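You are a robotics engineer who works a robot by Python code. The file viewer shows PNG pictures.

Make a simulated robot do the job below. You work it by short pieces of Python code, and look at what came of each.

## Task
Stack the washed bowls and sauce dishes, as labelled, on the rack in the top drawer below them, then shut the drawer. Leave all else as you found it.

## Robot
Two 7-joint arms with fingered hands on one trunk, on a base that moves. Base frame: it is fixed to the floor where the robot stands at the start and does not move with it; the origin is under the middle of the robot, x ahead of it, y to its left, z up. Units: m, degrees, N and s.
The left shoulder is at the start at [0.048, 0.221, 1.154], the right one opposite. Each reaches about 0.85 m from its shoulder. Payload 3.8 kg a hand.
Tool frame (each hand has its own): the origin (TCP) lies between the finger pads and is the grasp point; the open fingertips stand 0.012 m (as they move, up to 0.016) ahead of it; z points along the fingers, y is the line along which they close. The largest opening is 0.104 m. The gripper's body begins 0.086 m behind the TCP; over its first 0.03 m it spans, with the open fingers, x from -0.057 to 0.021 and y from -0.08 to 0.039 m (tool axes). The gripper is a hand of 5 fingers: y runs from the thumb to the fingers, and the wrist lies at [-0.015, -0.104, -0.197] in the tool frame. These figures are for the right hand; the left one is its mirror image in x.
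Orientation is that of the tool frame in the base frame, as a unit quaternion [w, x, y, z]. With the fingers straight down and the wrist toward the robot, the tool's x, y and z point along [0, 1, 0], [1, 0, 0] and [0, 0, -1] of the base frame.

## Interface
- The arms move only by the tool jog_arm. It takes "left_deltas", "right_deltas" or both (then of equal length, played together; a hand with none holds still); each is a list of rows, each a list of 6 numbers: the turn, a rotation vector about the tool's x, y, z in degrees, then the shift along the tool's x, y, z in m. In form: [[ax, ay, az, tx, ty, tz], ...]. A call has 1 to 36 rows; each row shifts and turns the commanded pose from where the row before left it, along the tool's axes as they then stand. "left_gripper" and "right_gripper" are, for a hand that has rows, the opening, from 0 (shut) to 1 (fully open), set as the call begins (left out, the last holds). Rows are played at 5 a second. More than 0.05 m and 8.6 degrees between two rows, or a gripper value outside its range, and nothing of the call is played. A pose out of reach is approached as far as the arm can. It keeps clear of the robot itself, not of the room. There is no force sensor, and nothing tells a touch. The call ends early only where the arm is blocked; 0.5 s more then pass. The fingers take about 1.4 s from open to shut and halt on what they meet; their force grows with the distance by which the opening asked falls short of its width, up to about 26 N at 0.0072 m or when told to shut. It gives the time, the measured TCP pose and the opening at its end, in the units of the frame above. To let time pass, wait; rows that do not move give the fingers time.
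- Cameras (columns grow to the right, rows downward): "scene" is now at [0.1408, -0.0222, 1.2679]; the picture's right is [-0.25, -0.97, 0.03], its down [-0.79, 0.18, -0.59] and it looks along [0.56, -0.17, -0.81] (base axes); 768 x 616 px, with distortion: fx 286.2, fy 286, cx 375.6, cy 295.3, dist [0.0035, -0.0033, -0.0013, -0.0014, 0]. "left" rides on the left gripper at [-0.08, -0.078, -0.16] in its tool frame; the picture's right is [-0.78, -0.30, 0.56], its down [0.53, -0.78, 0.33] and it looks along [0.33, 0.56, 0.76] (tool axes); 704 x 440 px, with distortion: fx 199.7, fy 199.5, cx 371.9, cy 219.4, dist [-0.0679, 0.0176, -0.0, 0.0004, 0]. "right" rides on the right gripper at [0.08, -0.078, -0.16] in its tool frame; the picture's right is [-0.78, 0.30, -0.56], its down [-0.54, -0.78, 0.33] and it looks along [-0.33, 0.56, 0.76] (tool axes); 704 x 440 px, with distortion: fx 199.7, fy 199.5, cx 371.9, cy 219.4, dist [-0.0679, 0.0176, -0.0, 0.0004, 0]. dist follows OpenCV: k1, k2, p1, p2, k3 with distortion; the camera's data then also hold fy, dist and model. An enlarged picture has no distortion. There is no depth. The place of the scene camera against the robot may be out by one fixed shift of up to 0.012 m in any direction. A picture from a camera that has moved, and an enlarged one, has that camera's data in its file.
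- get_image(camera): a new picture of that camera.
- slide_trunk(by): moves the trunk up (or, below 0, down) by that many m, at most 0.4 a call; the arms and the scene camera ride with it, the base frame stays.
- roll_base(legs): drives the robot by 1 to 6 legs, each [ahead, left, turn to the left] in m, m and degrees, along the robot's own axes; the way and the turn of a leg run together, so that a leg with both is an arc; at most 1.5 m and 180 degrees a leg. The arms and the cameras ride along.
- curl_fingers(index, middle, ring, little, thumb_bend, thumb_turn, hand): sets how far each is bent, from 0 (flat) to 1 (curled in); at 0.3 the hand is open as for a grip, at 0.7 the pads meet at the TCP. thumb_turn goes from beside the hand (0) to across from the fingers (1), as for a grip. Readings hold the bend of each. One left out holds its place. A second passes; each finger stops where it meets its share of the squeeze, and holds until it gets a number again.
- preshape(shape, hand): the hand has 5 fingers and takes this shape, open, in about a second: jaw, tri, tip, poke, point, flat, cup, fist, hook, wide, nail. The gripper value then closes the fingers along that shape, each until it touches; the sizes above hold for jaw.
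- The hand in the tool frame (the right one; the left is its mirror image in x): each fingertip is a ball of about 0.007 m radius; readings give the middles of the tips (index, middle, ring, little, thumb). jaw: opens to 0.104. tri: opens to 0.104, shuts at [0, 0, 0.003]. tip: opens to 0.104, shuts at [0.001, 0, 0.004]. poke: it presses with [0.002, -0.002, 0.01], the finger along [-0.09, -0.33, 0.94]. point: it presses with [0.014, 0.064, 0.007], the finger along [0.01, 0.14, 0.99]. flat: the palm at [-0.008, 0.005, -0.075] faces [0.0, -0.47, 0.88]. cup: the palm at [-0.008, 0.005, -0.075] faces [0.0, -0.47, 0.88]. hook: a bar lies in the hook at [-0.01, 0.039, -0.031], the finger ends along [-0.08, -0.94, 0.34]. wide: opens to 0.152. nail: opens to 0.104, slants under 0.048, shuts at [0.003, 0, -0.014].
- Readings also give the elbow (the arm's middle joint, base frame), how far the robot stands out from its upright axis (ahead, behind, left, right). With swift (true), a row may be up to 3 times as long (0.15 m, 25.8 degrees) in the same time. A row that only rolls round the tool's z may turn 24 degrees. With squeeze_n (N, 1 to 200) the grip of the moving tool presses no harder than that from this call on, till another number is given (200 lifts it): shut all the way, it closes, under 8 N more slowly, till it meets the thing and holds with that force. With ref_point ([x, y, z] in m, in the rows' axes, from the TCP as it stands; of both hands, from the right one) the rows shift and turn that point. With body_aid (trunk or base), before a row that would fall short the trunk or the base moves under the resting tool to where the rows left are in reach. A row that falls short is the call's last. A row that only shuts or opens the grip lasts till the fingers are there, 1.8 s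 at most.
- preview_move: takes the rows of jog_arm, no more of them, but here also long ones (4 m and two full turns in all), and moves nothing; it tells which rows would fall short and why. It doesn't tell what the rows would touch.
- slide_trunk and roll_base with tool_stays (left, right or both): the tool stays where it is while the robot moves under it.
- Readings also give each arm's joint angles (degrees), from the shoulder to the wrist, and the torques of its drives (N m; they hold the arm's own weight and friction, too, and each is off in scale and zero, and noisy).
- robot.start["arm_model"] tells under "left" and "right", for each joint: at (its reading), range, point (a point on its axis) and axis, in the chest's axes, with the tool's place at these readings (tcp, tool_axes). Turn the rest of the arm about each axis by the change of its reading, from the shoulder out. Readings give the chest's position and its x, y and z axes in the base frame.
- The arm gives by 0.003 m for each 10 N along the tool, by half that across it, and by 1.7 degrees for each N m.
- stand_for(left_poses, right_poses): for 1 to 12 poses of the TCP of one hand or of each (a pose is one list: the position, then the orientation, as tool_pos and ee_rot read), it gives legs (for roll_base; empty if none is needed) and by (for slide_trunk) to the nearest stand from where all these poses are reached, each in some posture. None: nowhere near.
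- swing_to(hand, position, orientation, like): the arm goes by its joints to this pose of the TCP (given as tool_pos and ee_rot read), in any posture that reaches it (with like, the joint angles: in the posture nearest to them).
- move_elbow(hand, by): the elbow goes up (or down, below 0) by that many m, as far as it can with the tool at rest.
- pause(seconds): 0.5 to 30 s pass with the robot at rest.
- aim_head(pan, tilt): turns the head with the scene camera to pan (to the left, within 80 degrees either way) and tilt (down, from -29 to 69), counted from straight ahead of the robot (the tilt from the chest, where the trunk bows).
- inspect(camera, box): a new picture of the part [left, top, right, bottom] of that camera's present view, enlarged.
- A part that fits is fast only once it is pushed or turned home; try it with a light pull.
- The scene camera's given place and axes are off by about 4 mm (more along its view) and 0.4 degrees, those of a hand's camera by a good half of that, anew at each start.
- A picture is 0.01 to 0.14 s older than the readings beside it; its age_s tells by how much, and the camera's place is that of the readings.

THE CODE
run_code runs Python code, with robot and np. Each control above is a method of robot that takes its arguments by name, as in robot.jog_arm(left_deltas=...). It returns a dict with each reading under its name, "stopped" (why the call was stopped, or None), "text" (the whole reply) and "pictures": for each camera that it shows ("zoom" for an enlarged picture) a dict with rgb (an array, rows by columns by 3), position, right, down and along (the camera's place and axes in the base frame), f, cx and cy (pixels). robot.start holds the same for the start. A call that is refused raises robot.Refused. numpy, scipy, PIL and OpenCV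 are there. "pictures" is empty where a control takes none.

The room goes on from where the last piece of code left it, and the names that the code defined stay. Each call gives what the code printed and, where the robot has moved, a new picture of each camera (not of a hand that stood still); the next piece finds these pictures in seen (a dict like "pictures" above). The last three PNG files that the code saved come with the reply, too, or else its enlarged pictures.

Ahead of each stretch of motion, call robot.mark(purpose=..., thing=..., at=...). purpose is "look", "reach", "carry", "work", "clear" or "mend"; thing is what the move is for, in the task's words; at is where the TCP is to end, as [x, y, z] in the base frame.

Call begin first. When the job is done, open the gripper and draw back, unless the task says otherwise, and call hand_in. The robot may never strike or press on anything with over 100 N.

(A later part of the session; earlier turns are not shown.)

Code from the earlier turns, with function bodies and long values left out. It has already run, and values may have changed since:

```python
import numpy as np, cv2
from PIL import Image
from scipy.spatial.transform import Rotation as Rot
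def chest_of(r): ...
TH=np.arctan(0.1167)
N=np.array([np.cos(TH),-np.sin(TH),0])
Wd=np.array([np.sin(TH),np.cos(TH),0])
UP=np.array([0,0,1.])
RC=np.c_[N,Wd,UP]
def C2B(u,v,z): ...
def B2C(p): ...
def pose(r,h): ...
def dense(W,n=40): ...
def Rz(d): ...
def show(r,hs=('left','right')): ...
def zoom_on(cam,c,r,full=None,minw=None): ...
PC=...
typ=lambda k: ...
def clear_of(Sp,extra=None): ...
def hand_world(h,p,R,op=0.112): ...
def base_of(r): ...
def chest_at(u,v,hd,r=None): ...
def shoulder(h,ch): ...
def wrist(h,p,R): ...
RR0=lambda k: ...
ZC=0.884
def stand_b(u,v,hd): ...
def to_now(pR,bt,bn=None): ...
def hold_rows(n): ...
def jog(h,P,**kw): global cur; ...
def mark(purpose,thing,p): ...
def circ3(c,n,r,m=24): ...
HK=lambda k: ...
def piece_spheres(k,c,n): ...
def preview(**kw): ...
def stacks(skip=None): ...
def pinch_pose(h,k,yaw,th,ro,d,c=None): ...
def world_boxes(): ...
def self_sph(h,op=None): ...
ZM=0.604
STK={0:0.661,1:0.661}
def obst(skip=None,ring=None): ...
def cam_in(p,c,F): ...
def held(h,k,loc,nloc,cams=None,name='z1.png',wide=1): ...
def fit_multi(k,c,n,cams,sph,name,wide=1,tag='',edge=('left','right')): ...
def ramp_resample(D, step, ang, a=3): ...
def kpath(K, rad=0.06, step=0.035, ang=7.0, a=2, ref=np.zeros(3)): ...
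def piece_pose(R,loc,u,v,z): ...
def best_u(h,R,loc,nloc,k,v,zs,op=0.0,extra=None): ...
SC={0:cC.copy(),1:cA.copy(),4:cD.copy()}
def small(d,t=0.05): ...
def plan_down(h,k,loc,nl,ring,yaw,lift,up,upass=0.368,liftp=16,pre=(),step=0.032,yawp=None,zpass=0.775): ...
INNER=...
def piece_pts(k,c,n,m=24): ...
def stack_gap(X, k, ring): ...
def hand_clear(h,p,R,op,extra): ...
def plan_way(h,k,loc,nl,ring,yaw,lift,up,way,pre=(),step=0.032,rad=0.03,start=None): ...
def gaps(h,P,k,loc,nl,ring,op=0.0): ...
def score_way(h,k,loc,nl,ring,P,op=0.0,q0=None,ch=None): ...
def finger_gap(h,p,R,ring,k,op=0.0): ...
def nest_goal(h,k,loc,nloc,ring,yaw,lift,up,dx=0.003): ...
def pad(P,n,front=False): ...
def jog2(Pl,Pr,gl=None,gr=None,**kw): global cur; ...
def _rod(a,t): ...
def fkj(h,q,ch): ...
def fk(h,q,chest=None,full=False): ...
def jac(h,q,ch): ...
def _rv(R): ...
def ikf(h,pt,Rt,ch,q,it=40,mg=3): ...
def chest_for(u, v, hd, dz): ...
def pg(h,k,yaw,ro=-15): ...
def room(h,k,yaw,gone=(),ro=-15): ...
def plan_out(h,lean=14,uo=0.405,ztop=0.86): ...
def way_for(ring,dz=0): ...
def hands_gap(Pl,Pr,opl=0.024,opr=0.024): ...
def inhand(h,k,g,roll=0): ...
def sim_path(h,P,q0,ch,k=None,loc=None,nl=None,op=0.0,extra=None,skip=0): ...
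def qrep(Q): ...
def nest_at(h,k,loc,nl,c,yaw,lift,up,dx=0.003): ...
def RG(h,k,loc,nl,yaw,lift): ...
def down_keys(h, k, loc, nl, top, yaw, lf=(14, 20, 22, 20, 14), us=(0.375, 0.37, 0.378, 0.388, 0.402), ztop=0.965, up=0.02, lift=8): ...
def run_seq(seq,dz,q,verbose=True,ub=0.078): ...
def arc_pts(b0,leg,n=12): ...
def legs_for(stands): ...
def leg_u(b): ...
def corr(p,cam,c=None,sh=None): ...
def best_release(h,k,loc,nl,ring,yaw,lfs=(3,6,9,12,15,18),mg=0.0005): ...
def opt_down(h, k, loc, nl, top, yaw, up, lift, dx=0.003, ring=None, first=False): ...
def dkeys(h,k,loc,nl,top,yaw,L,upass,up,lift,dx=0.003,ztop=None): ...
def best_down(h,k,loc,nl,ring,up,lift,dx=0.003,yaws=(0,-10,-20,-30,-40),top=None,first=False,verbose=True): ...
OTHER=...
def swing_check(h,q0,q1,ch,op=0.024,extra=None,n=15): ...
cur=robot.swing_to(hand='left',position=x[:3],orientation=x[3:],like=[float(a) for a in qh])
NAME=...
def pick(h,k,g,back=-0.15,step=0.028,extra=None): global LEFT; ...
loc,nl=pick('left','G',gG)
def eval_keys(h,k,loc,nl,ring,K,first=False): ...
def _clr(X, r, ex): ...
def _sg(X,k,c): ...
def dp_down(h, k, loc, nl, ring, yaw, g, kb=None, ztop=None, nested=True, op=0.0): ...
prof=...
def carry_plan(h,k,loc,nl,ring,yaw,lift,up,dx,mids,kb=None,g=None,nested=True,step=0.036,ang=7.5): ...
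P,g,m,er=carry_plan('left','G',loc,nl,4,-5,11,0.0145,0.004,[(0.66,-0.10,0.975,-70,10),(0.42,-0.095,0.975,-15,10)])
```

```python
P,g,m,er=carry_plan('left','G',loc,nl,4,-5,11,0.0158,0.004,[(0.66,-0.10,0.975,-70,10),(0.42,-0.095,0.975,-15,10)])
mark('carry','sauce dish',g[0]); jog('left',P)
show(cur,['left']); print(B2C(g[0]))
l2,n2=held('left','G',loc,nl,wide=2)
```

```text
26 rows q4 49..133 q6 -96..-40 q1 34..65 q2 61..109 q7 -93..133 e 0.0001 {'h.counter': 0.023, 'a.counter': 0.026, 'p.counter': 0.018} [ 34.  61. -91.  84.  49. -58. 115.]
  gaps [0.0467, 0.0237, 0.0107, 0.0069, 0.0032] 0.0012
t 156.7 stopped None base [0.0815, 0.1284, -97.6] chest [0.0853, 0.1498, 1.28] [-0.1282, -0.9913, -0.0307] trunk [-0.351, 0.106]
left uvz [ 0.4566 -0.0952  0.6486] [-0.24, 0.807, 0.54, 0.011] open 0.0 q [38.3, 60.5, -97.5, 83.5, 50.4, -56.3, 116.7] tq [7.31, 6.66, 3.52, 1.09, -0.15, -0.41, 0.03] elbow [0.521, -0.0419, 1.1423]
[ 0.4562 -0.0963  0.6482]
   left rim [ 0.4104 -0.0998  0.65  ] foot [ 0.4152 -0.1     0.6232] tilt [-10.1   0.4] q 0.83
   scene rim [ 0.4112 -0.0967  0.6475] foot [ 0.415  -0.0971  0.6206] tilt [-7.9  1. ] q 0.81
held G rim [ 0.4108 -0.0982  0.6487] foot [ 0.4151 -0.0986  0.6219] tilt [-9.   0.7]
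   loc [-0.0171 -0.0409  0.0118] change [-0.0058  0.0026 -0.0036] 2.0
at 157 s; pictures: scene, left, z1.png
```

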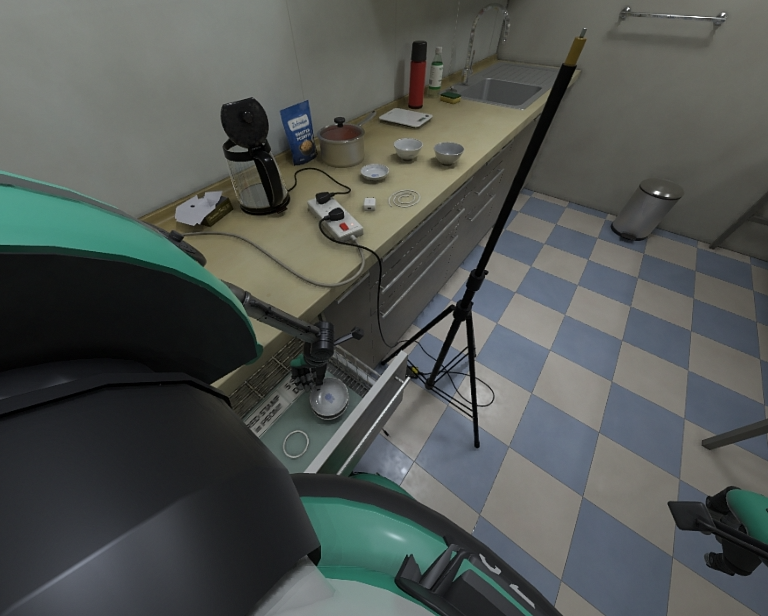

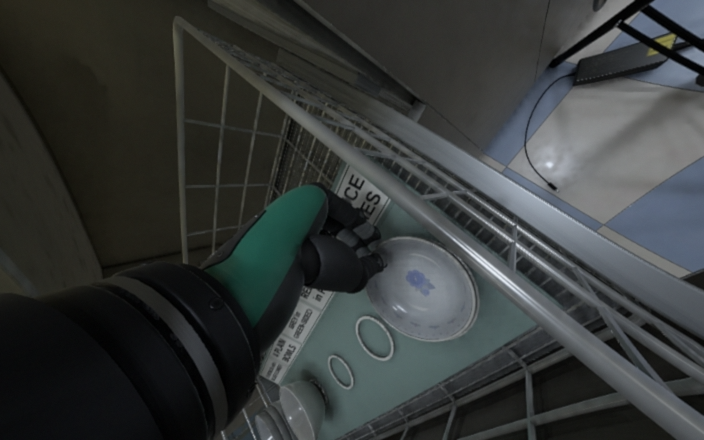

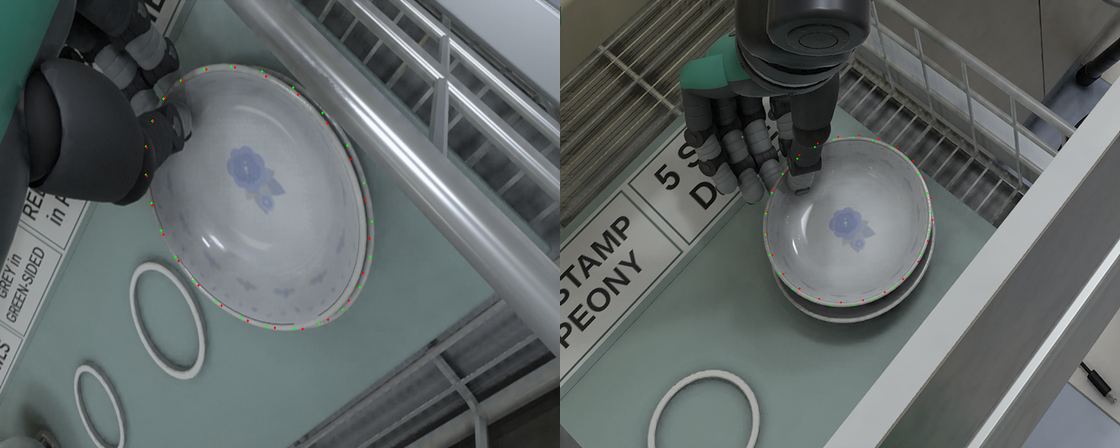

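```python
p0,R0=pose(cur,'left');d=Wd*0.0042-UP*0.0008
P=[(p0,R0),(p0+d*0.5,R0),(p0+d,R0)]
mark('carry','sauce dish',p0+d); jog('left',P)
l2,n2=held('left','G',l2,n2,wide=1)
def out_keys(h,ring,k,op=0.024,zt=0.93):
    # empty hand from the stack up through the gap: per level the lean and u with most room
    p,R=pose(cur,h);c=B2C(p);ex=stacks(ring)
    zs=[c[2]+0.012]
    while zs[-1]<zt-0.015: zs.append(zs[-1]+min(0.03,0.012+0.004*len(zs)))
    Ls=np.arange(-6,25,2.);Us=np.arange(0.37,0.4701,0.0025);C=np.zeros((len(zs),len(Ls),len(Us)));M=C.copy()
    rim=circ3(SC[ring]-UP*0.001,UP,RR0(k),60)@RC
    Rl=lambda l:Rot.from_rotvec(-Wd*np.radians(l)).as_matrix()@R
    for j,l in enumerate(Ls):
        Sx=hand_world(h,np.zeros(3),Rl(l),op);X0=Sx[:,:3]@RC;off=np.array([[[u,c[1],z] for u in Us] for z in zs])
        X=X0[None,None]+off[:,:,None];m=_clr(X,Sx[:,3],ex);M[:,j]=m;C[:,j]=12*np.exp(np.minimum(-m/0.007,8))+0.004*abs(l)
        f=(np.linalg.norm(X[:3,:,:51,None]-rim,axis=-1).min(-1)-Sx[:51,3]).min(-1)-0.001;C[:3,j]+=8*np.exp(np.minimum(-f/0.003,8))
    LL,UU=[a.ravel() for a in np.meshgrid(Ls,Us,indexing='ij')];zp=c[2];back=[]
    for i,z in enumerate(zs):
        dz=z-zp;zp=z
        if i==0: acc=0.012/dz*(((UU-c[0])/0.006)**2+(LL/5)**2)+C[0].ravel();continue
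        T=0.012/dz*(((UU[:,None]-UU[None])/0.014)**2+((LL[:,None]-LL[None])/7)**2)+acc[None]
        back.append(T.argmin(1));acc=T.min(1)+C[i].ravel()*min(dz/0.015,1.5)
    s=int((acc+((UU-0.42)/0.02)**2+(LL/10)**2).argmin());idx=[s]
    for bk in back[::-1]: idx.append(int(bk[idx[-1]]))
    idx=idx[::-1];prof=np.array([(c[2],0,c[0],0.1)]+[(z,LL[s],UU[s],M[i].ravel()[s]) for i,(z,s) in enumerate(zip(zs,idx))])
    sm=prof.copy();sm[2:-1,1:3]=0.25*prof[1:-2,1:3]+0.5*prof[2:-1,1:3]+0.25*prof[3:,1:3]
    return [(p,R)]+[(C2B(u,c[1],z),Rl(l)) for z,l,u,_ in sm[1:]]
def next_plan(h,ring,k,kn,gn,mids,hover=0.05,step=0.045,ang=8.0):
    K=out_keys(h,ring,k)
    hov=(gn[0]-gn[1][:,2]*0.03+UP*hover,gn[1])
    Km=[(C2B(u,v,z),slerp2(K[-1][1],gn[1],s)) for u,v,z,s in mids]
    A=kpath(K[-2:]+Km+[hov],step=0.006,ang=1.2,a=0,rad=0.06)
    P=ramp_resample(K[:-2]+A,step,ang,3)
    Q,b,er=sim_path(h,P,cur[h+'_joint angles'],chest_of(cur),op=0.024,extra={**obst(None,ring),**OTHER})
    print(len(P)-1,'rows',qrep(Q),'e %.4f'%er,{a:x for a,x in b.items() if x<0.03},Q[-1].round())
    print('  fingers',[round(finger_gap(h,*x,ring,k,0.024),4) for x in dense(P[:4],2)])
    return P,min(b.values()),er
def slerp2(A,B,s): return A@Rot.from_rotvec(Rot.from_matrix(A.T@B).as_rotvec()*s).as_matrix()
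SC[4]=C2B(0.4075,-0.092,0.640);STK[4]=0.641
def pg(h,k,yaw,ro=-15,th=None,d=None): return pinch_pose(h,k,yaw,th or (23 if typ(k)==1 else 26),ro,d or (0.0065 if typ(k)==1 else 0.014))
for yw,ro in((-105,-28),(-95,-28),(-120,-27)):
    gF=pg('left','F',yw,ro);print(np.linalg.norm(wrist('left',*gF)-shoulder('left',chest_of(cur))),room('left','F',yw,'',ro),(lambda S:(S[:,2]-S[:,3]).min()-ZC)(hand_world('left',*gF,0.024)))
gF=pg('left','F',-105,-28)
P,m,er=next_plan('left',4,'G','F',gF,[(0.47,-0.09,0.99,0.15),(0.70,-0.06,1.0,0.6)])
```

```text
left rim [ 0.4119 -0.0917  0.6453] foot [ 0.4159 -0.0911  0.6185] tilt [-8.6 -1.2] q 0.89
   scene rim [ 0.4107 -0.0923  0.6456] foot [ 0.4148 -0.0918  0.6187] tilt [-8.7 -1. ] q 0.82
held G rim [ 0.4113 -0.092   0.6454] foot [ 0.4154 -0.0915  0.6186] tilt [-8.6 -1.1]
   loc [-0.0156 -0.0403  0.0136] change [0.0014 0.0006 0.0017] 1.8
0.5982175794386594 (0.07, 'B') 0.0007864657334792913
0.6014899909121938 (0.07, 'B') 0.0007864657334792913
0.6007788123701769 (0.068, 'B') 0.0008521322454062563
22 rows q4 59..137 q6 -92..-36 q1 37..81 q2 60..124 q7 -90..132 e 0.0002 {'h.counter': 0.025, 'a.counter': 0.027} [  81.  112. -105.   60.  117.  -45.  -90.]
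  fingers [0.0066, 0.0058, 0.0072, 0.0085, 0.0155, 0.0301, 0.0458]
at 158 s; pictures: scene, left, z1.png
```

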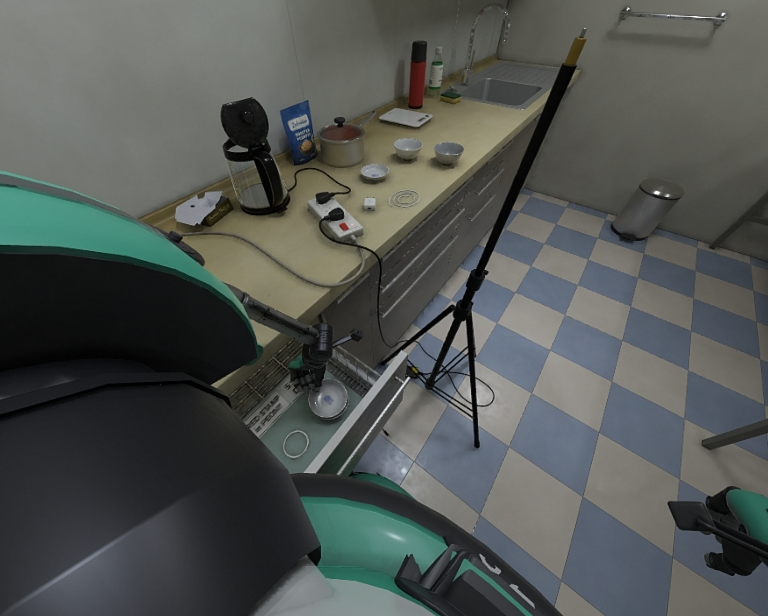

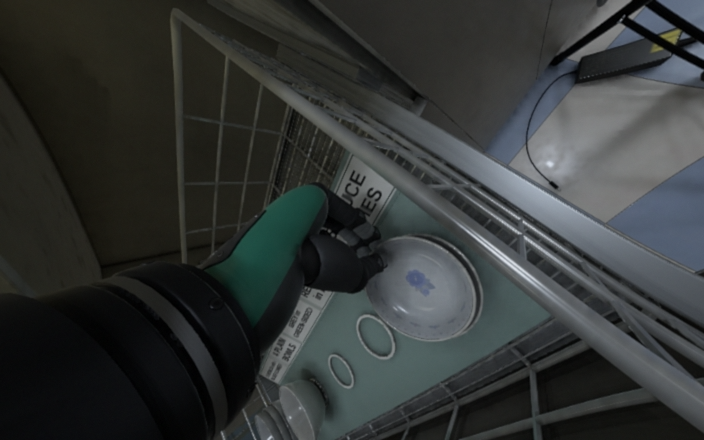

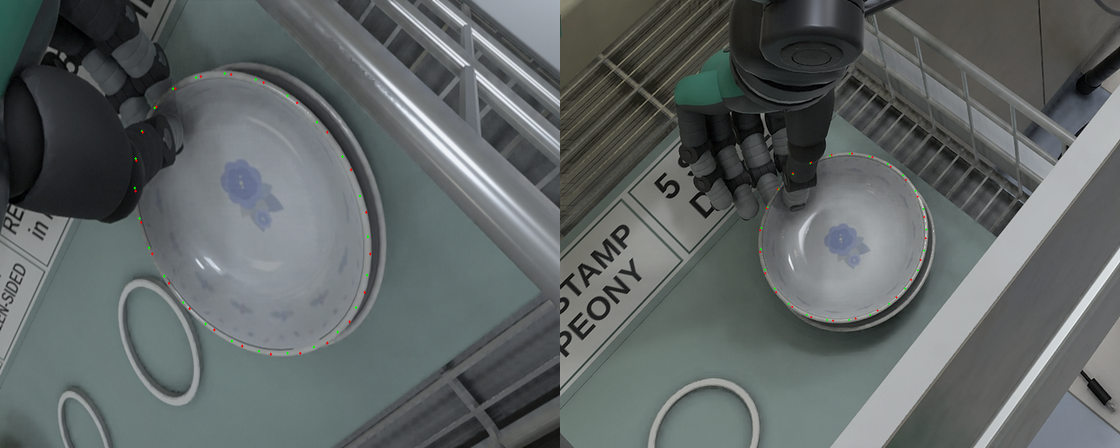

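```python
def release(h,k,ring,cams=None,g=0.21):
    mark('clear',NAME[k],pose(cur,h)[0]); jog(h,hold_rows(2),g=g); print('open',cur[h+'_opening'])
    return fit_multi(k,SC[ring],UP,cams or [h,'scene'],self_sph(h),'z1.png',1,k)
c2,n2=release('left','G',4)
```

```text
open 0.0216
   left rim [ 0.4081 -0.0948  0.6389] foot [ 0.4076 -0.0933  0.6118] tilt [ 1. -3.] q 0.73
   scene rim [ 0.4062 -0.0931  0.6417] foot [ 0.406  -0.0932  0.6146] tilt [0.4 0.2] q 0.86
G G rim [ 0.4071 -0.0939  0.6403] foot [ 0.4068 -0.0933  0.6132] tilt [ 0.7 -1.4]
at 159 s; pictures: scene, left, z1.png
```

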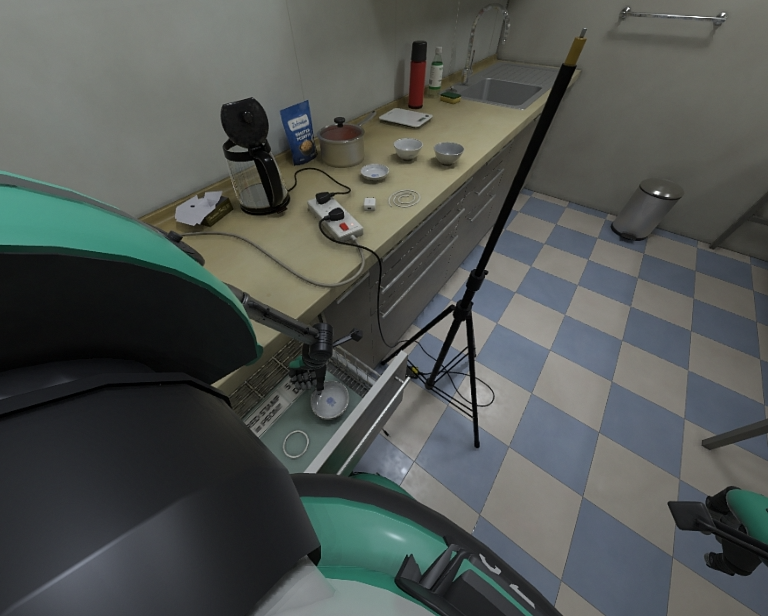

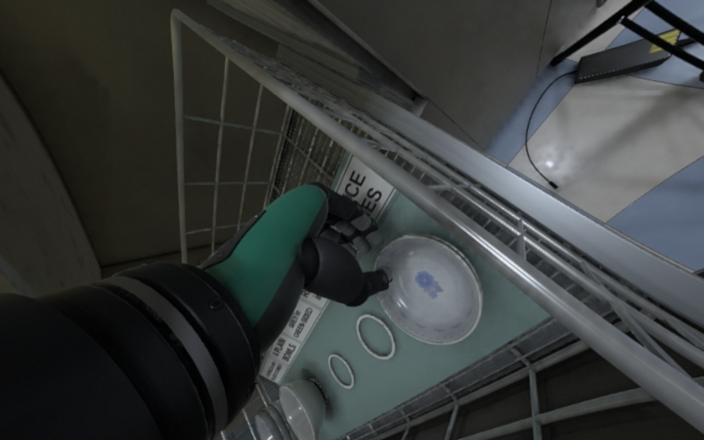

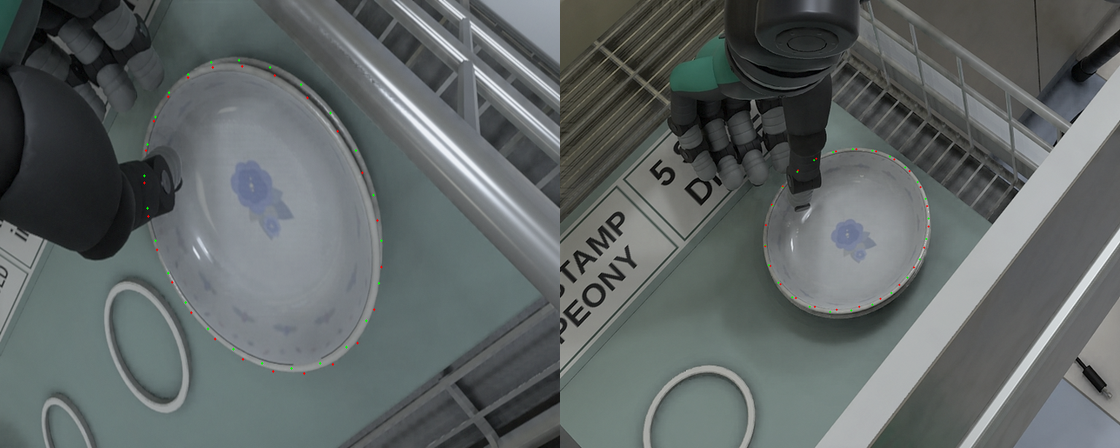

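```python
SC[4]=C2B(0.4072,-0.0922,0.6408);STK[4]=0.642
def pg(h,k,yaw,ro=-15,th=None,d=None): return pinch_pose(h,k,yaw,th or (24 if typ(k)==1 else 26),ro,d or (0.0078 if typ(k)==1 else 0.014))
gF=pg('left','F',-105,-27)
print(np.linalg.norm(wrist('left',*gF)-shoulder('left',chest_of(cur))))
P,m,er=next_plan('left',4,'G','F',gF,[(0.47,-0.09,0.99,0.15),(0.70,-0.06,1.0,0.6)])
if m>0.012 and er<0.002 and preview(left=P):
    mark('reach','sauce dish',gF[0]); jog('left',P); show(cur,['left'])
    print(B2C(PC['F']))
    c2,n2=fit_multi('F',PC['F'],UP,['left'],self_sph('left'),'z1.png',1,'F')
    fit_multi('G',SC[4],UP,['scene'],self_sph('left'),'z2.png',1,'G')
```

```text
0.600814414116403
22 rows q4 58..137 q6 -92..-38 q1 37..80 q2 60..124 q7 -89..132 e 0.0002 {'h.counter': 0.025, 'a.counter': 0.026} [  81.  111. -105.   58.  117.  -46.  -90.]
  fingers [0.0071, 0.0061, 0.0072, 0.0082, 0.015, 0.0294, 0.0452]
t 164.1 stopped None base [0.0815, 0.1284, -97.6] chest [0.0829, 0.1503, 1.2781] [-0.1282, -0.9912, -0.0318] trunk [-0.351, 0.106]
left uvz [ 0.9127 -0.0048  0.9837] [-0.156, 0.924, -0.228, 0.264] open 0.0217 q [80.7, 111.2, -103.7, 58.5, 116.1, -46.7, -89.2] tq [-0.46, 3.7, 6.6, -2.14, 0.14, 0.52, 0.09] elbow [0.5896, 0.1245, 1.2855]
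[0.9431 0.0484 0.9112]
   left rim [0.9437 0.0487 0.9101] foot [0.9437 0.0487 0.8829] tilt [-0. -0.] q 1.0
F F rim [0.9437 0.0487 0.9101] foot [0.9437 0.0487 0.8829] tilt [-0. -0.]
   scene rim [ 0.4066 -0.0934  0.6403] foot [ 0.4065 -0.0935  0.6131] tilt [0.1 0.3] q 1.0
G G rim [ 0.4066 -0.0934  0.6403] foot [ 0.4065 -0.0935  0.6131] tilt [0.1 0.3]
at 164 s; pictures: scene, left, z1.png, z2.png
```

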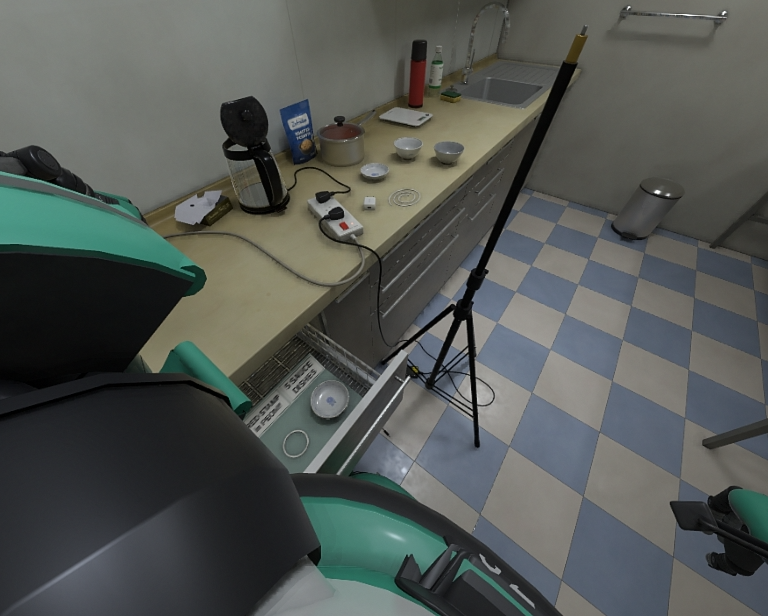

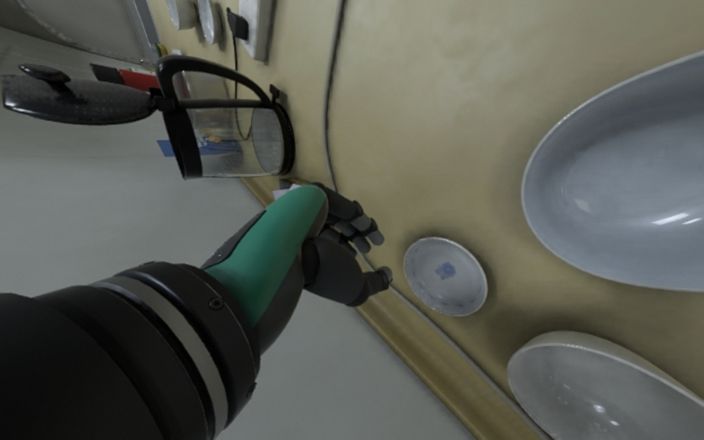

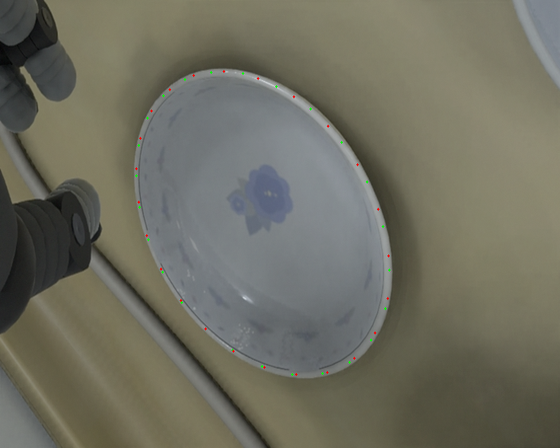

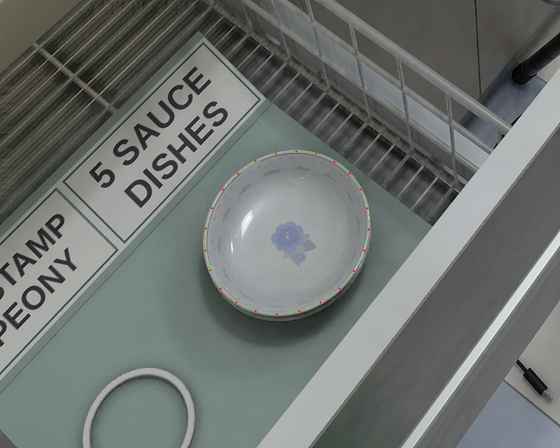

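```python
SC[4]=C2B(0.4072,-0.0926,0.640)
PC['F']=C2B(0.9435,0.0486,0.9108)
gF=pg('left','F',-105,-27)
loc,nl=pick('left','F',gF)
P,g,m,er=carry_plan('left','F',loc,nl,4,-5,11,0.0155,0.004,[(0.84,-0.03,0.985,-90,8),(0.64,-0.085,0.985,-55,10),(0.42,-0.095,0.975,-15,10)])
```

```text
7 q4 40..58 q6 -46..-40 q1 80..99 q2 99..111 q7 -107..-89 {'h.counter': -0.001}
open 0.0216 dz [-0.0172 -0.0113 -0.0004  0.0133 -0.0001] r [0.0604 0.0654 0.0733 0.0847 0.0295]
err [ 0.0013 -0.0001  0.0001]
open 0.0 dz [-0.015  -0.0066  0.0052  0.0199 -0.0049] r [0.0502 0.0535 0.0584 0.0684 0.0425]
   left rim [0.9337 0.0474 0.9412] foot [0.9341 0.0445 0.9142] tilt [-0.8  6. ] q 0.9
held F rim [0.9337 0.0474 0.9412] foot [0.9341 0.0445 0.9142] tilt [-0.8  6. ]
   loc [-0.01   -0.0425  0.0128] change [-0.0036  0.0027 -0.0002] 6.1
27 rows q4 47..130 q6 -100..-40 q1 39..89 q2 56..114 q7 -99..129 e 0.0001 {'h.counter': 0.023, 'h.railR': 0.022, 'p.counter': 0.027} [ 39.  57. -95.  82.  52. -68. 114.]
  gaps [0.0515, 0.0259, 0.0118, 0.0069, 0.0031] 0.0013
at 169 s; pictures: scene, left, z2.png
```

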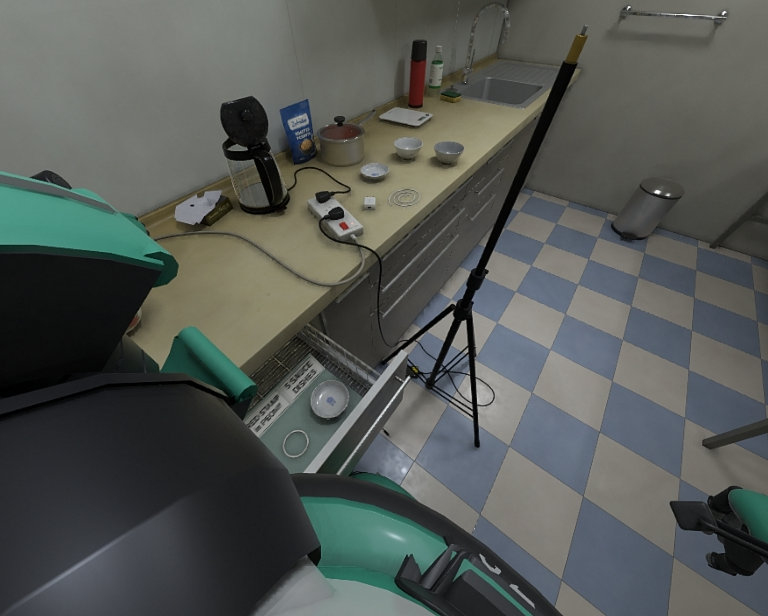

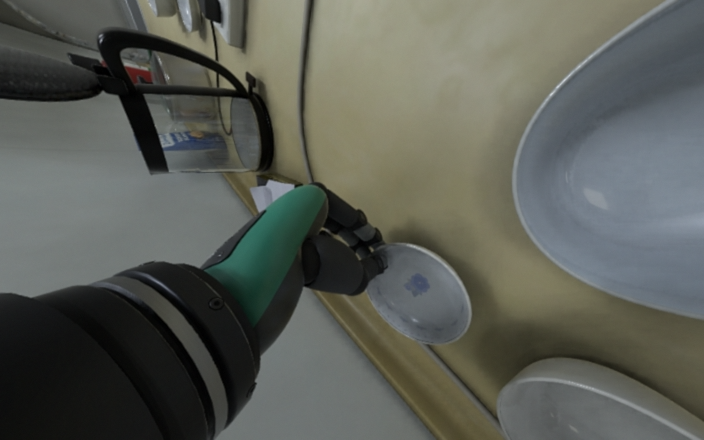

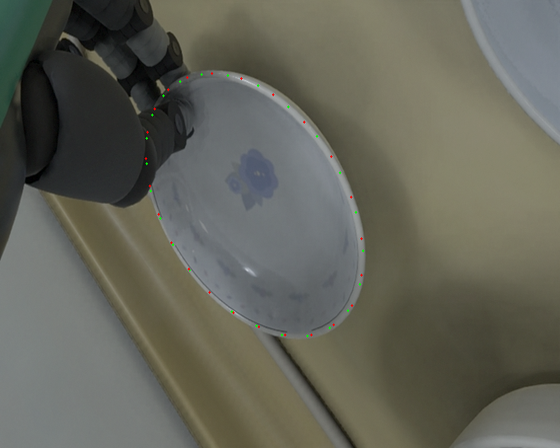

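```python
g1=nest_goal('left','F',loc,nl,4,-5,12,0.0155+0.009,0.003)
P,g,m,er=carry_plan('left','F',loc,nl,4,-5,11,0,0,[(0.84,-0.03,0.985,-90,8),(0.64,-0.085,0.985,-55,10),(0.42,-0.095,0.975,-15,10)],g=g1)
if m>0.012 and er<0.002 and preview(left=P):
    mark('carry','sauce dish',g1[0]-UP*0.009); jog('left',P); show(cur,['left'])
    l2,n2=held('left','F',loc,nl,wide=2)
```

```text
27 rows q4 47..130 q6 -100..-40 q1 39..89 q2 58..114 q7 -99..129 e 0.0001 {'h.counter': 0.022, 'h.railR': 0.024, 'p.counter': 0.027} [ 40.  58. -95.  84.  51. -70. 116.]
  gaps [0.0595, 0.0313, 0.0165, 0.0095, 0.0074] 0.0109
t 174.6 stopped None base [0.0815, 0.1284, -97.6] chest [0.0848, 0.1501, 1.2803] [-0.1282, -0.9913, -0.0306] trunk [-0.351, 0.106]
left uvz [ 0.4535 -0.0996  0.6658] [-0.247, 0.789, 0.556, 0.084] open 0.0 q [41.0, 57.0, -96.8, 82.7, 52.6, -69.1, 115.9] tq [7.96, 6.84, 4.04, 1.12, -0.15, -0.61, 0.05] elbow [0.5111, -0.0576, 1.1375]
Traceback (most recent call last):
  File "code79", line 51, in held
    p,R=pose(cur,h);c2,n2=fit_multi(k,p+R@loc,R@nloc,cams or [h,'scene'],self_sph(h),name,wide,'held')
                          ~~~~~~~~~^^^^^^^^^^^^^^^^^^^^^^^^^^^^^^^^^^^^^^^^^^^^^^^^^^^^^^^^^^^^^^^^^^^
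  File "code80", line 30, in fit_multi
    fv=[(fit_view_e if cam in edge else fit_view)(p,c,n,r,sph,wide) for p,cam in zip(ps,cams)]
        ~~~~~~~~~~~~~~~~~~~~~~~~~~~~~~~~~~~~~~~~~^^^^^^^^^^^^^^^^^^
  File "code80", line 20, in fit_view_e
    e=edge_points(p,G,cc,nn,r,sp,vis)
  File "code80", line 10, in edge_points
    d[:,abs(s)>span*pxm.mean()]=-1;i=d.argmax(1);e=xy[np.arange(m),i]-nr*(0.001*pxm)[:,None];H,Wi=G[0].shape
                                     ~~~~~~~~^^^
ValueError: attempt to get argmax of an empty sequence
at 175 s; pictures: scene, left, 640_zoom.png, 642_zoom.png
```

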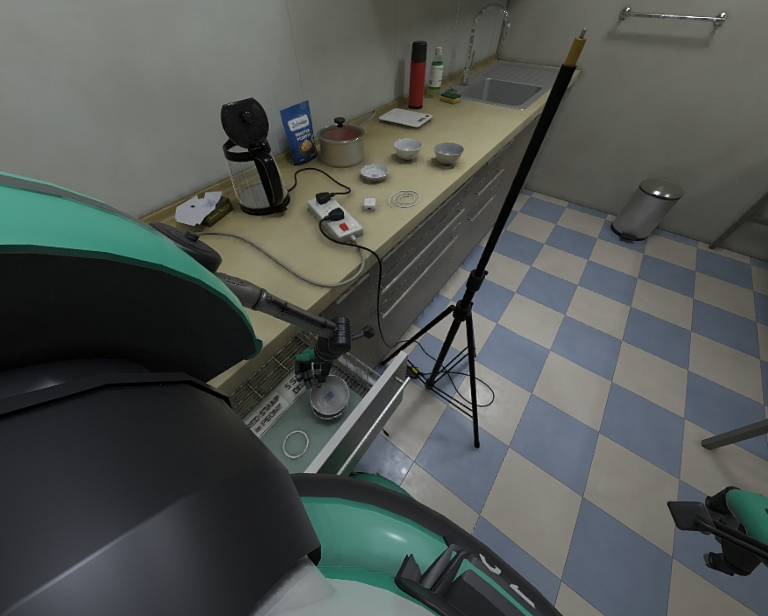

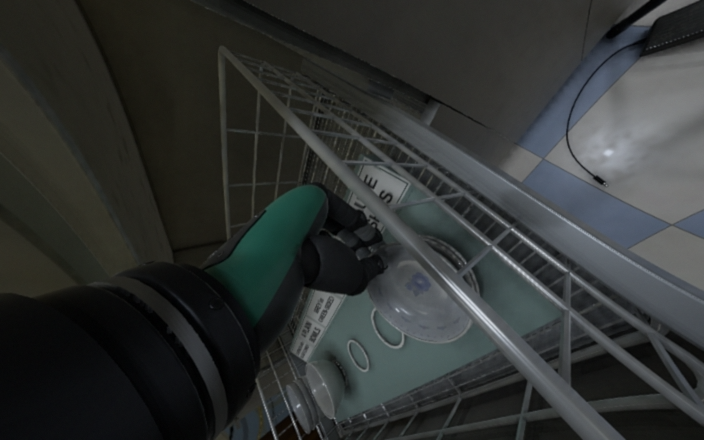

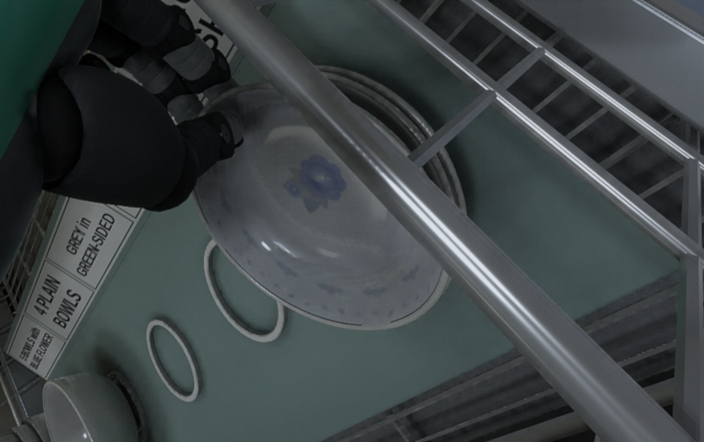

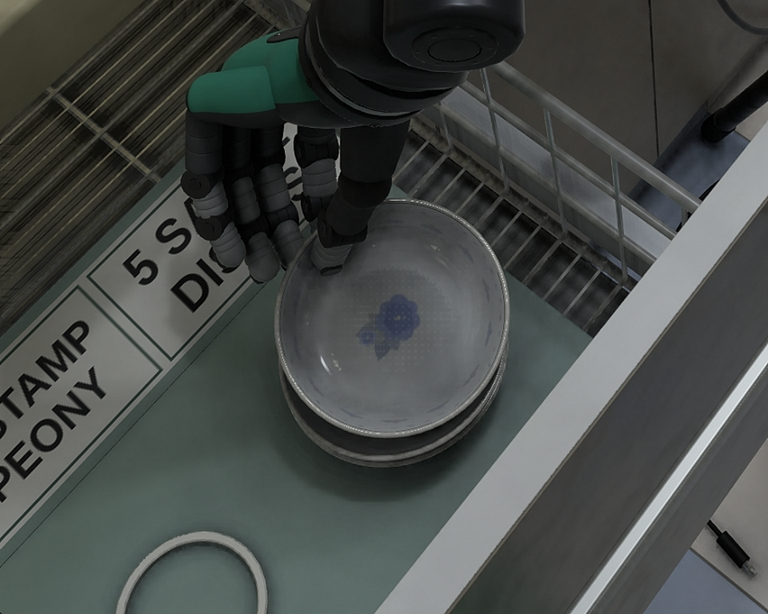

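```python
l2,n2=held('left','F',loc,nl,cams=['scene'],wide=2)
def last_bit(h,k,loc,nl,ring,lift,up,dx,kb=None):
    p,R=pose(cur,h);e=-(R@loc);yaw=np.degrees(np.arctan2(e@Wd,e@N))
    g=nest_goal(h,k,loc,nl,ring,yaw,lift,up,dx)
    d=g[0]-p;mid=(p+np.r_[d[:2]*0.75,d[2]*0.4],slerp2(R,g[1],0.6))
    print('shift',B2C(d).round(4),'turn',np.degrees(Rot.from_matrix(R.T@g[1]).magnitude()).round(1),'gap',round(stack_gap(piece_pts(k,g[0]+g[1]@loc,g[1]@nl),kb or k,ring),4),'fgap',round(finger_gap(h,*g,ring,kb or k,0.002),4),{a:x for a,x in clear_of(hand_world(h,*g,0.024),stacks(ring)).items() if x<0.03})
    return [(p,R),mid,(g[0]-d*0.15,g[1]),g]
P=last_bit('left','F',l2,n2,4,10,0.0148,0.004)
```

```text
scene rim [ 0.4072 -0.0985  0.6617] foot [ 0.4137 -0.0985  0.6353] tilt [-13.6  -0.1] q 0.83
held F rim [ 0.4072 -0.0985  0.6617] foot [ 0.4137 -0.0985  0.6353] tilt [-13.6  -0.1]
   loc [-0.0131 -0.0426  0.0131] change [-0.0031 -0.0001  0.0003] 1.8
shift [ 0.0018  0.0059 -0.0099] turn 3.7 gap 0.0031 fgap 0.0002 {'railR': 0.026}
at 175 s; pictures: z1.png
```

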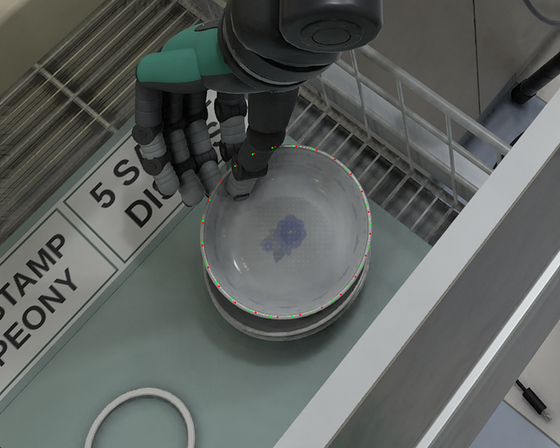

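```python
P=last_bit('left','F',l2,n2,4,10.5,0.0152,0.004)
mark('carry','sauce dish',P[-1][0]); jog('left',P); print(B2C(pose(cur,'left')[0]-P[-1][0]).round(4))
held('left','F',l2,n2,cams=['scene'],name='z2.png')
SC[4]=SC[4]+UP*0.008
c2,n2=release('left','F',4,cams=['scene'])
```

```text
shift [ 0.0016  0.0059 -0.0091] turn 3.2 gap 0.0031 fgap 0.001 {'railR': 0.026}
[0.0003 0.0011 0.0017]
   scene rim [ 0.4085 -0.0913  0.6546] foot [ 0.414 -0.092  0.628] tilt [-11.6   1.4] q 0.81
held F rim [ 0.4085 -0.0913  0.6546] foot [ 0.414 -0.092  0.628] tilt [-11.6   1.4]
   loc [-0.014  -0.0422  0.0154] change [-0.0009  0.0003  0.0023] 1.8
open 0.0212
   scene rim [ 0.4061 -0.0932  0.6495] foot [ 0.4062 -0.0932  0.6224] tilt [-0.3 -0. ] q 0.83
F F rim [ 0.4061 -0.0932  0.6495] foot [ 0.4062 -0.0932  0.6224] tilt [-0.3 -0. ]
at 177 s; pictures: scene, left, z2.png, z1.png
```

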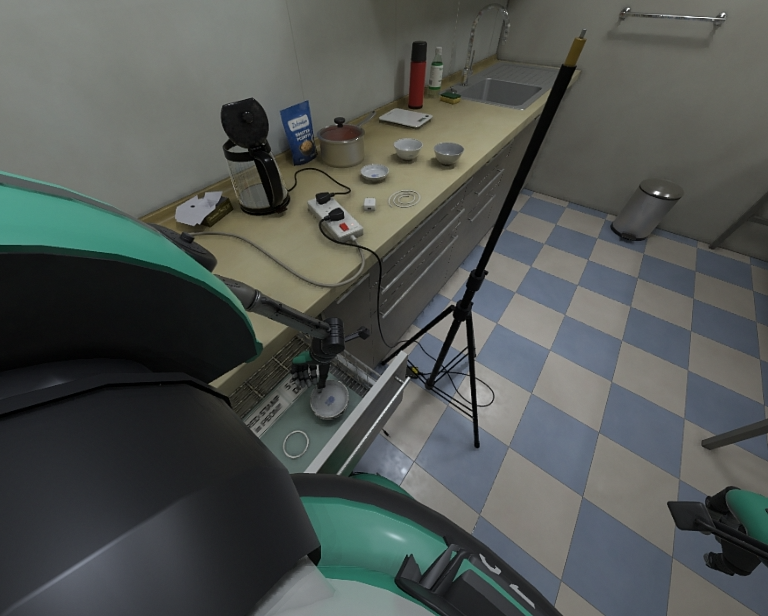

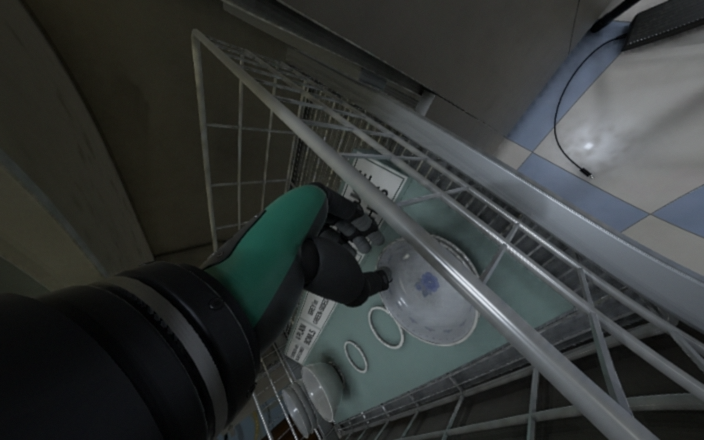

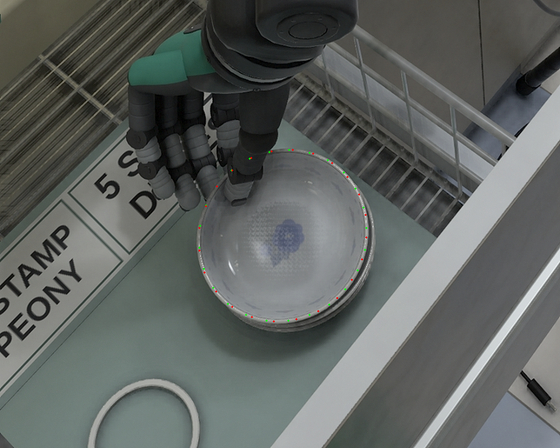

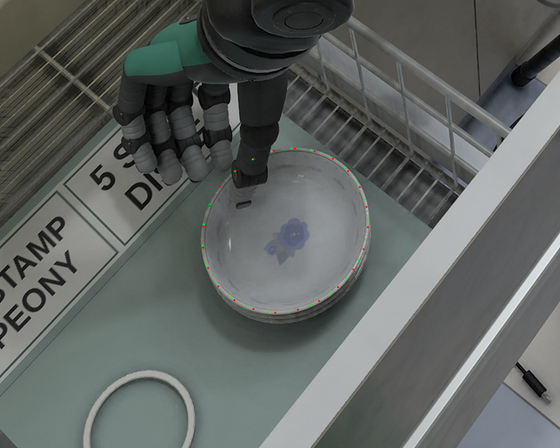

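```python
SC[4]=C2B(0.4068,-0.0926,0.6482);STK[4]=0.6495
bt=stand_b(0.072,0.275,-90);ch2=chest_at(0.072,0.275,-90)
print(B2C(shoulder('left',ch2)))
for y in(0,-15,-25,-35):
    print(y,room('left','E',y))
for k,y,ro in(('B',-60,-15),('B',-40,-15),('B',-90,-15),('H',-90,-25),('H',-75,-27),('H',-60,-30),('H',-110,-22)):
    g=pg('left',k,y,ro);print(k,y,ro,room('left',k,y,'EB' if k=='H' else 'E',ro),np.linalg.norm(wrist('left',*g)-shoulder('left',ch2)).round(3))
gE=pg('left','E',-22,-15)
gEn=to_now(gE,bt)
print(B2C(gEn[0]))
P,m,er=next_plan('left',4,'F','E',gEn,[(0.47,-0.085,1.0,0.3)],hover=0.075)
```

```text
[0.2936 0.2582 1.2793]
0 (0.023, 'I')
-15 (0.032, 'H')
-25 (0.031, 'H')
-35 (0.022, 'B')
B -60 -15 (0.09, 'H') 0.537
B -40 -15 (0.059, 'H') 0.555
B -90 -15 (0.123, 'H') 0.508
H -90 -25 (0.11, 'wall') 0.591
H -75 -27 (0.091, 'wall') 0.6
H -60 -30 (0.074, 'wall') 0.612
H -110 -22 (0.121, 'I') 0.587
[0.7867 0.0967 0.9065]
20 rows q4 81..134 q6 -98..-62 q1 39..70 q2 57..131 q7 24..128 e 0.0002 {'h.counter': 0.023, 'h.railR': 0.027} [ 70. 129. -95.  89.  86. -63.  24.]
  fingers [0.0062, 0.0067, 0.0092, 0.0104, 0.0167, 0.0306, 0.0459]
at 177 s; pictures: none, as the robot has not moved
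```

```python
if m>0.012 and er<0.002 and preview(left=P):
    mark('reach','sauce dish',gE[0]); jog('left',P)
    L,pts=legs_for([(0.072,0.275,-90)]);print(L,max(leg_u(b) for b in pts))
    cur=robot.roll_base(legs=L); show(cur,['left']);b=base_of(cur);print(B2C(np.r_[b[:2],0]),b[2]+np.degrees(TH))
    print(B2C(PC['E']))
    c2,n2=fit_multi('E',PC['E'],UP,['left'],self_sph('left'),'z1.png',1,'E')
    fit_multi('F',SC[4],UP,['scene'],self_sph('left'),'z2.png',1,'F')
```

```text
[[-0.1380642998716647, 0.004795888442445504, 0.9436907481396872]] 0.21200000000000008
t 183.4 stopped None base [0.1001, 0.2634, -96.4] chest [0.1042, 0.2881, 1.2807] [-0.1124, -0.9933, -0.0284] trunk [-0.352, 0.105]
left uvz [0.8004 0.2356 1.0071] [-0.241, 0.848, 0.472, 0.005] open 0.0212 q [69.8, 129.2, -94.6, 89.1, 86.1, -62.3, 24.5] tq [-2.69, 5.71, 6.89, -2.03, -0.24, 0.23, -0.01] elbow [0.5815, 0.3444, 1.3365]
[0.0689 0.2732 0.    ] -89.7436907481397
[0.7495 0.2652 0.9112]
   left rim [0.7493 0.265  0.9115] foot [0.7492 0.2649 0.8843] tilt [0.1 0.2] q 1.0
E E rim [0.7493 0.265  0.9115] foot [0.7492 0.2649 0.8843] tilt [0.1 0.2]
   scene rim [ 0.4082 -0.0936  0.6474] foot [ 0.4081 -0.0938  0.6203] tilt [0.1 0.5] q 1.0
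F F rim [ 0.4082 -0.0936  0.6474] foot [ 0.4081 -0.0938  0.6203] tilt [0.1 0.5]
at 183 s; pictures: scene, right, left, z1.png, z2.png
```

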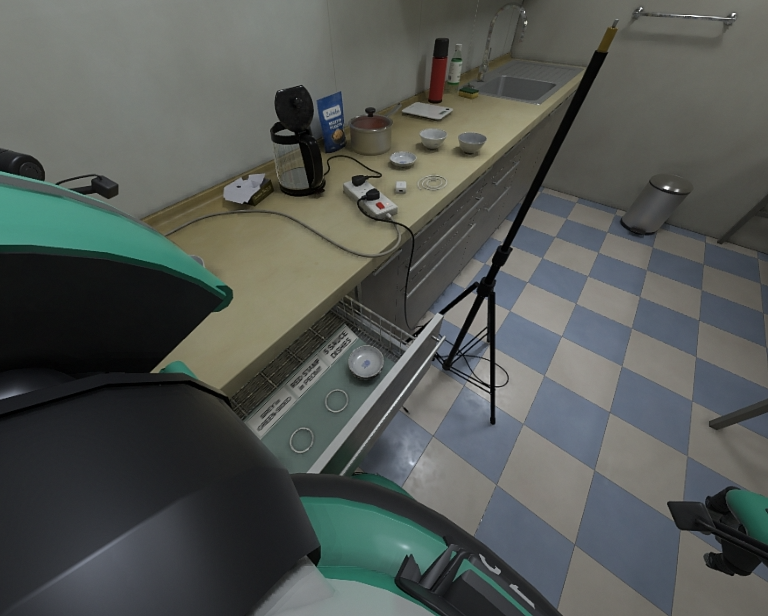

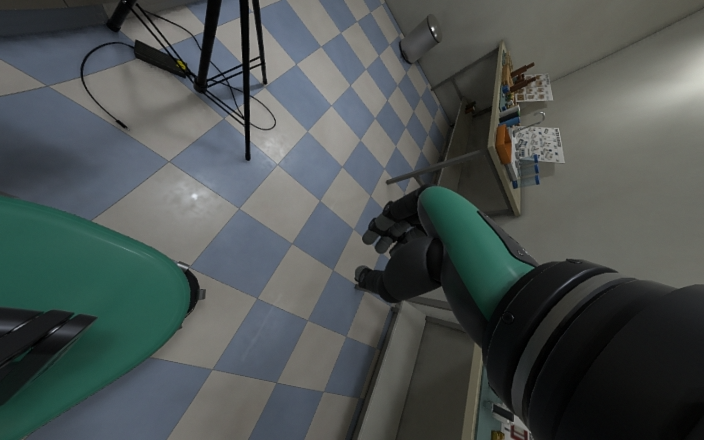

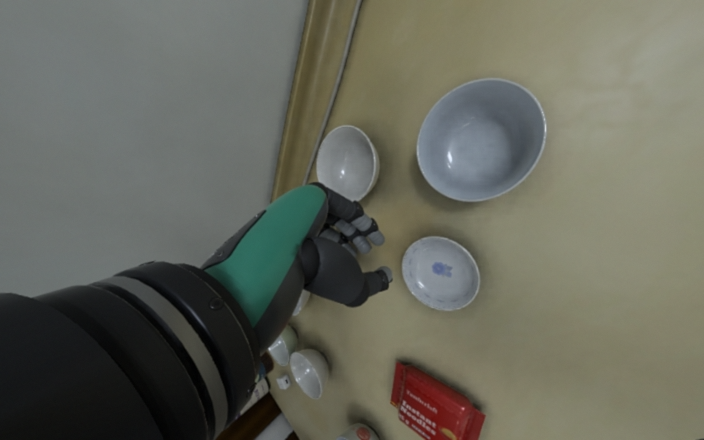

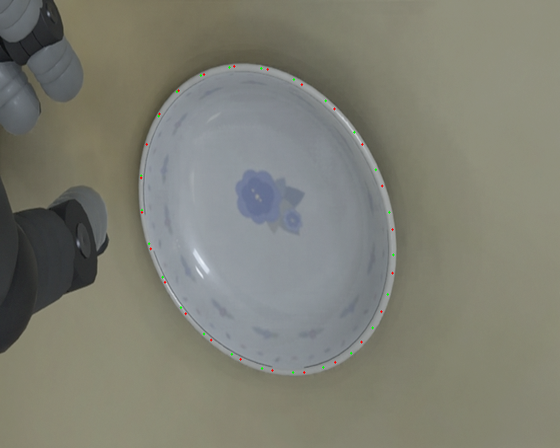

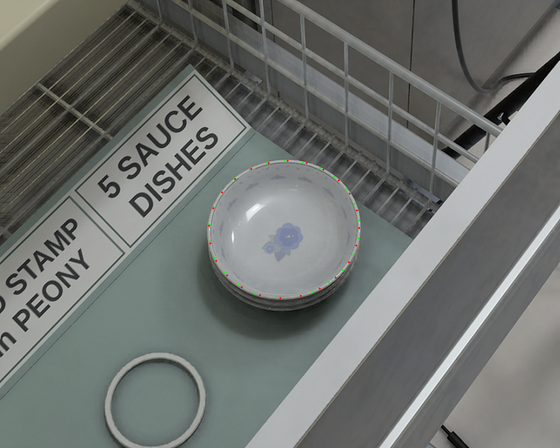

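```python
ims=[zoom_on('left',PC[k],0.06)['rgb'] for k in 'HB']
Image.fromarray(np.concatenate(ims,1)).save('a.png')
cB,_=fit_multi('B',PC['B'],UP,['left'],self_sph('left'),'b.png',1,'B');print(B2C(PC['B']))
SC[4]=C2B(0.4073,-0.0927,0.648)
gE=pg('left','E',-22,-15)
loc,nl=pick('left','E',gE)
g1=nest_goal('left','E',loc,nl,4,-8,11,0.0152,0.004)
P,g,m,er=carry_plan('left','E',loc,nl,4,-8,11,0,0,[(0.66,0.21,0.985,-20,6),(0.43,-0.06,0.975,-10,10)],g=g1)
```

```text
left rim [0.7832 0.1099 0.9454] foot [0.7822 0.1102 0.8844] tilt [ 0.9 -0.3] q 1.0
B B rim [0.7832 0.1099 0.9454] foot [0.7822 0.1102 0.8844] tilt [ 0.9 -0.3]
[0.7836 0.1095 0.945 ]
8 q4 84..88 q6 -62..-48 q1 69..73 q2 122..129 q7 24..29 {'h.counter': 0.0, 'h.H': 0.027}
open 0.0212 dz [-0.0159 -0.0119 -0.0052  0.0075  0.0008] r [0.0626 0.0635 0.0717 0.0825 0.0286]
err [-0.001  -0.0024  0.0007]
open 0.0 dz [-0.0111 -0.0072  0.0049  0.0163 -0.003 ] r [0.0502 0.0519 0.0531 0.0681 0.0412]
   left rim [0.7441 0.2602 0.9468] foot [0.7443 0.2613 0.9196] tilt [-0.4 -2.5] q 0.91
held E rim [0.7441 0.2602 0.9468] foot [0.7443 0.2613 0.9196] tilt [-0.4 -2.5]
   loc [-0.0062 -0.0448  0.0132] change [-0.0056  0.0003 -0.0027] 2.5
26 rows q4 64..127 q6 -99..-52 q1 47..70 q2 44..135 q7 28..127 e 0.0002 {'h.counter': 0.022} [ 47.  44. -94.  65.  49. -66. 115.]
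  gaps [0.0503, 0.0251, 0.0113, 0.0065, 0.0029] 0.006
at 189 s; pictures: scene, left, a.png, b.png, z2.png
```

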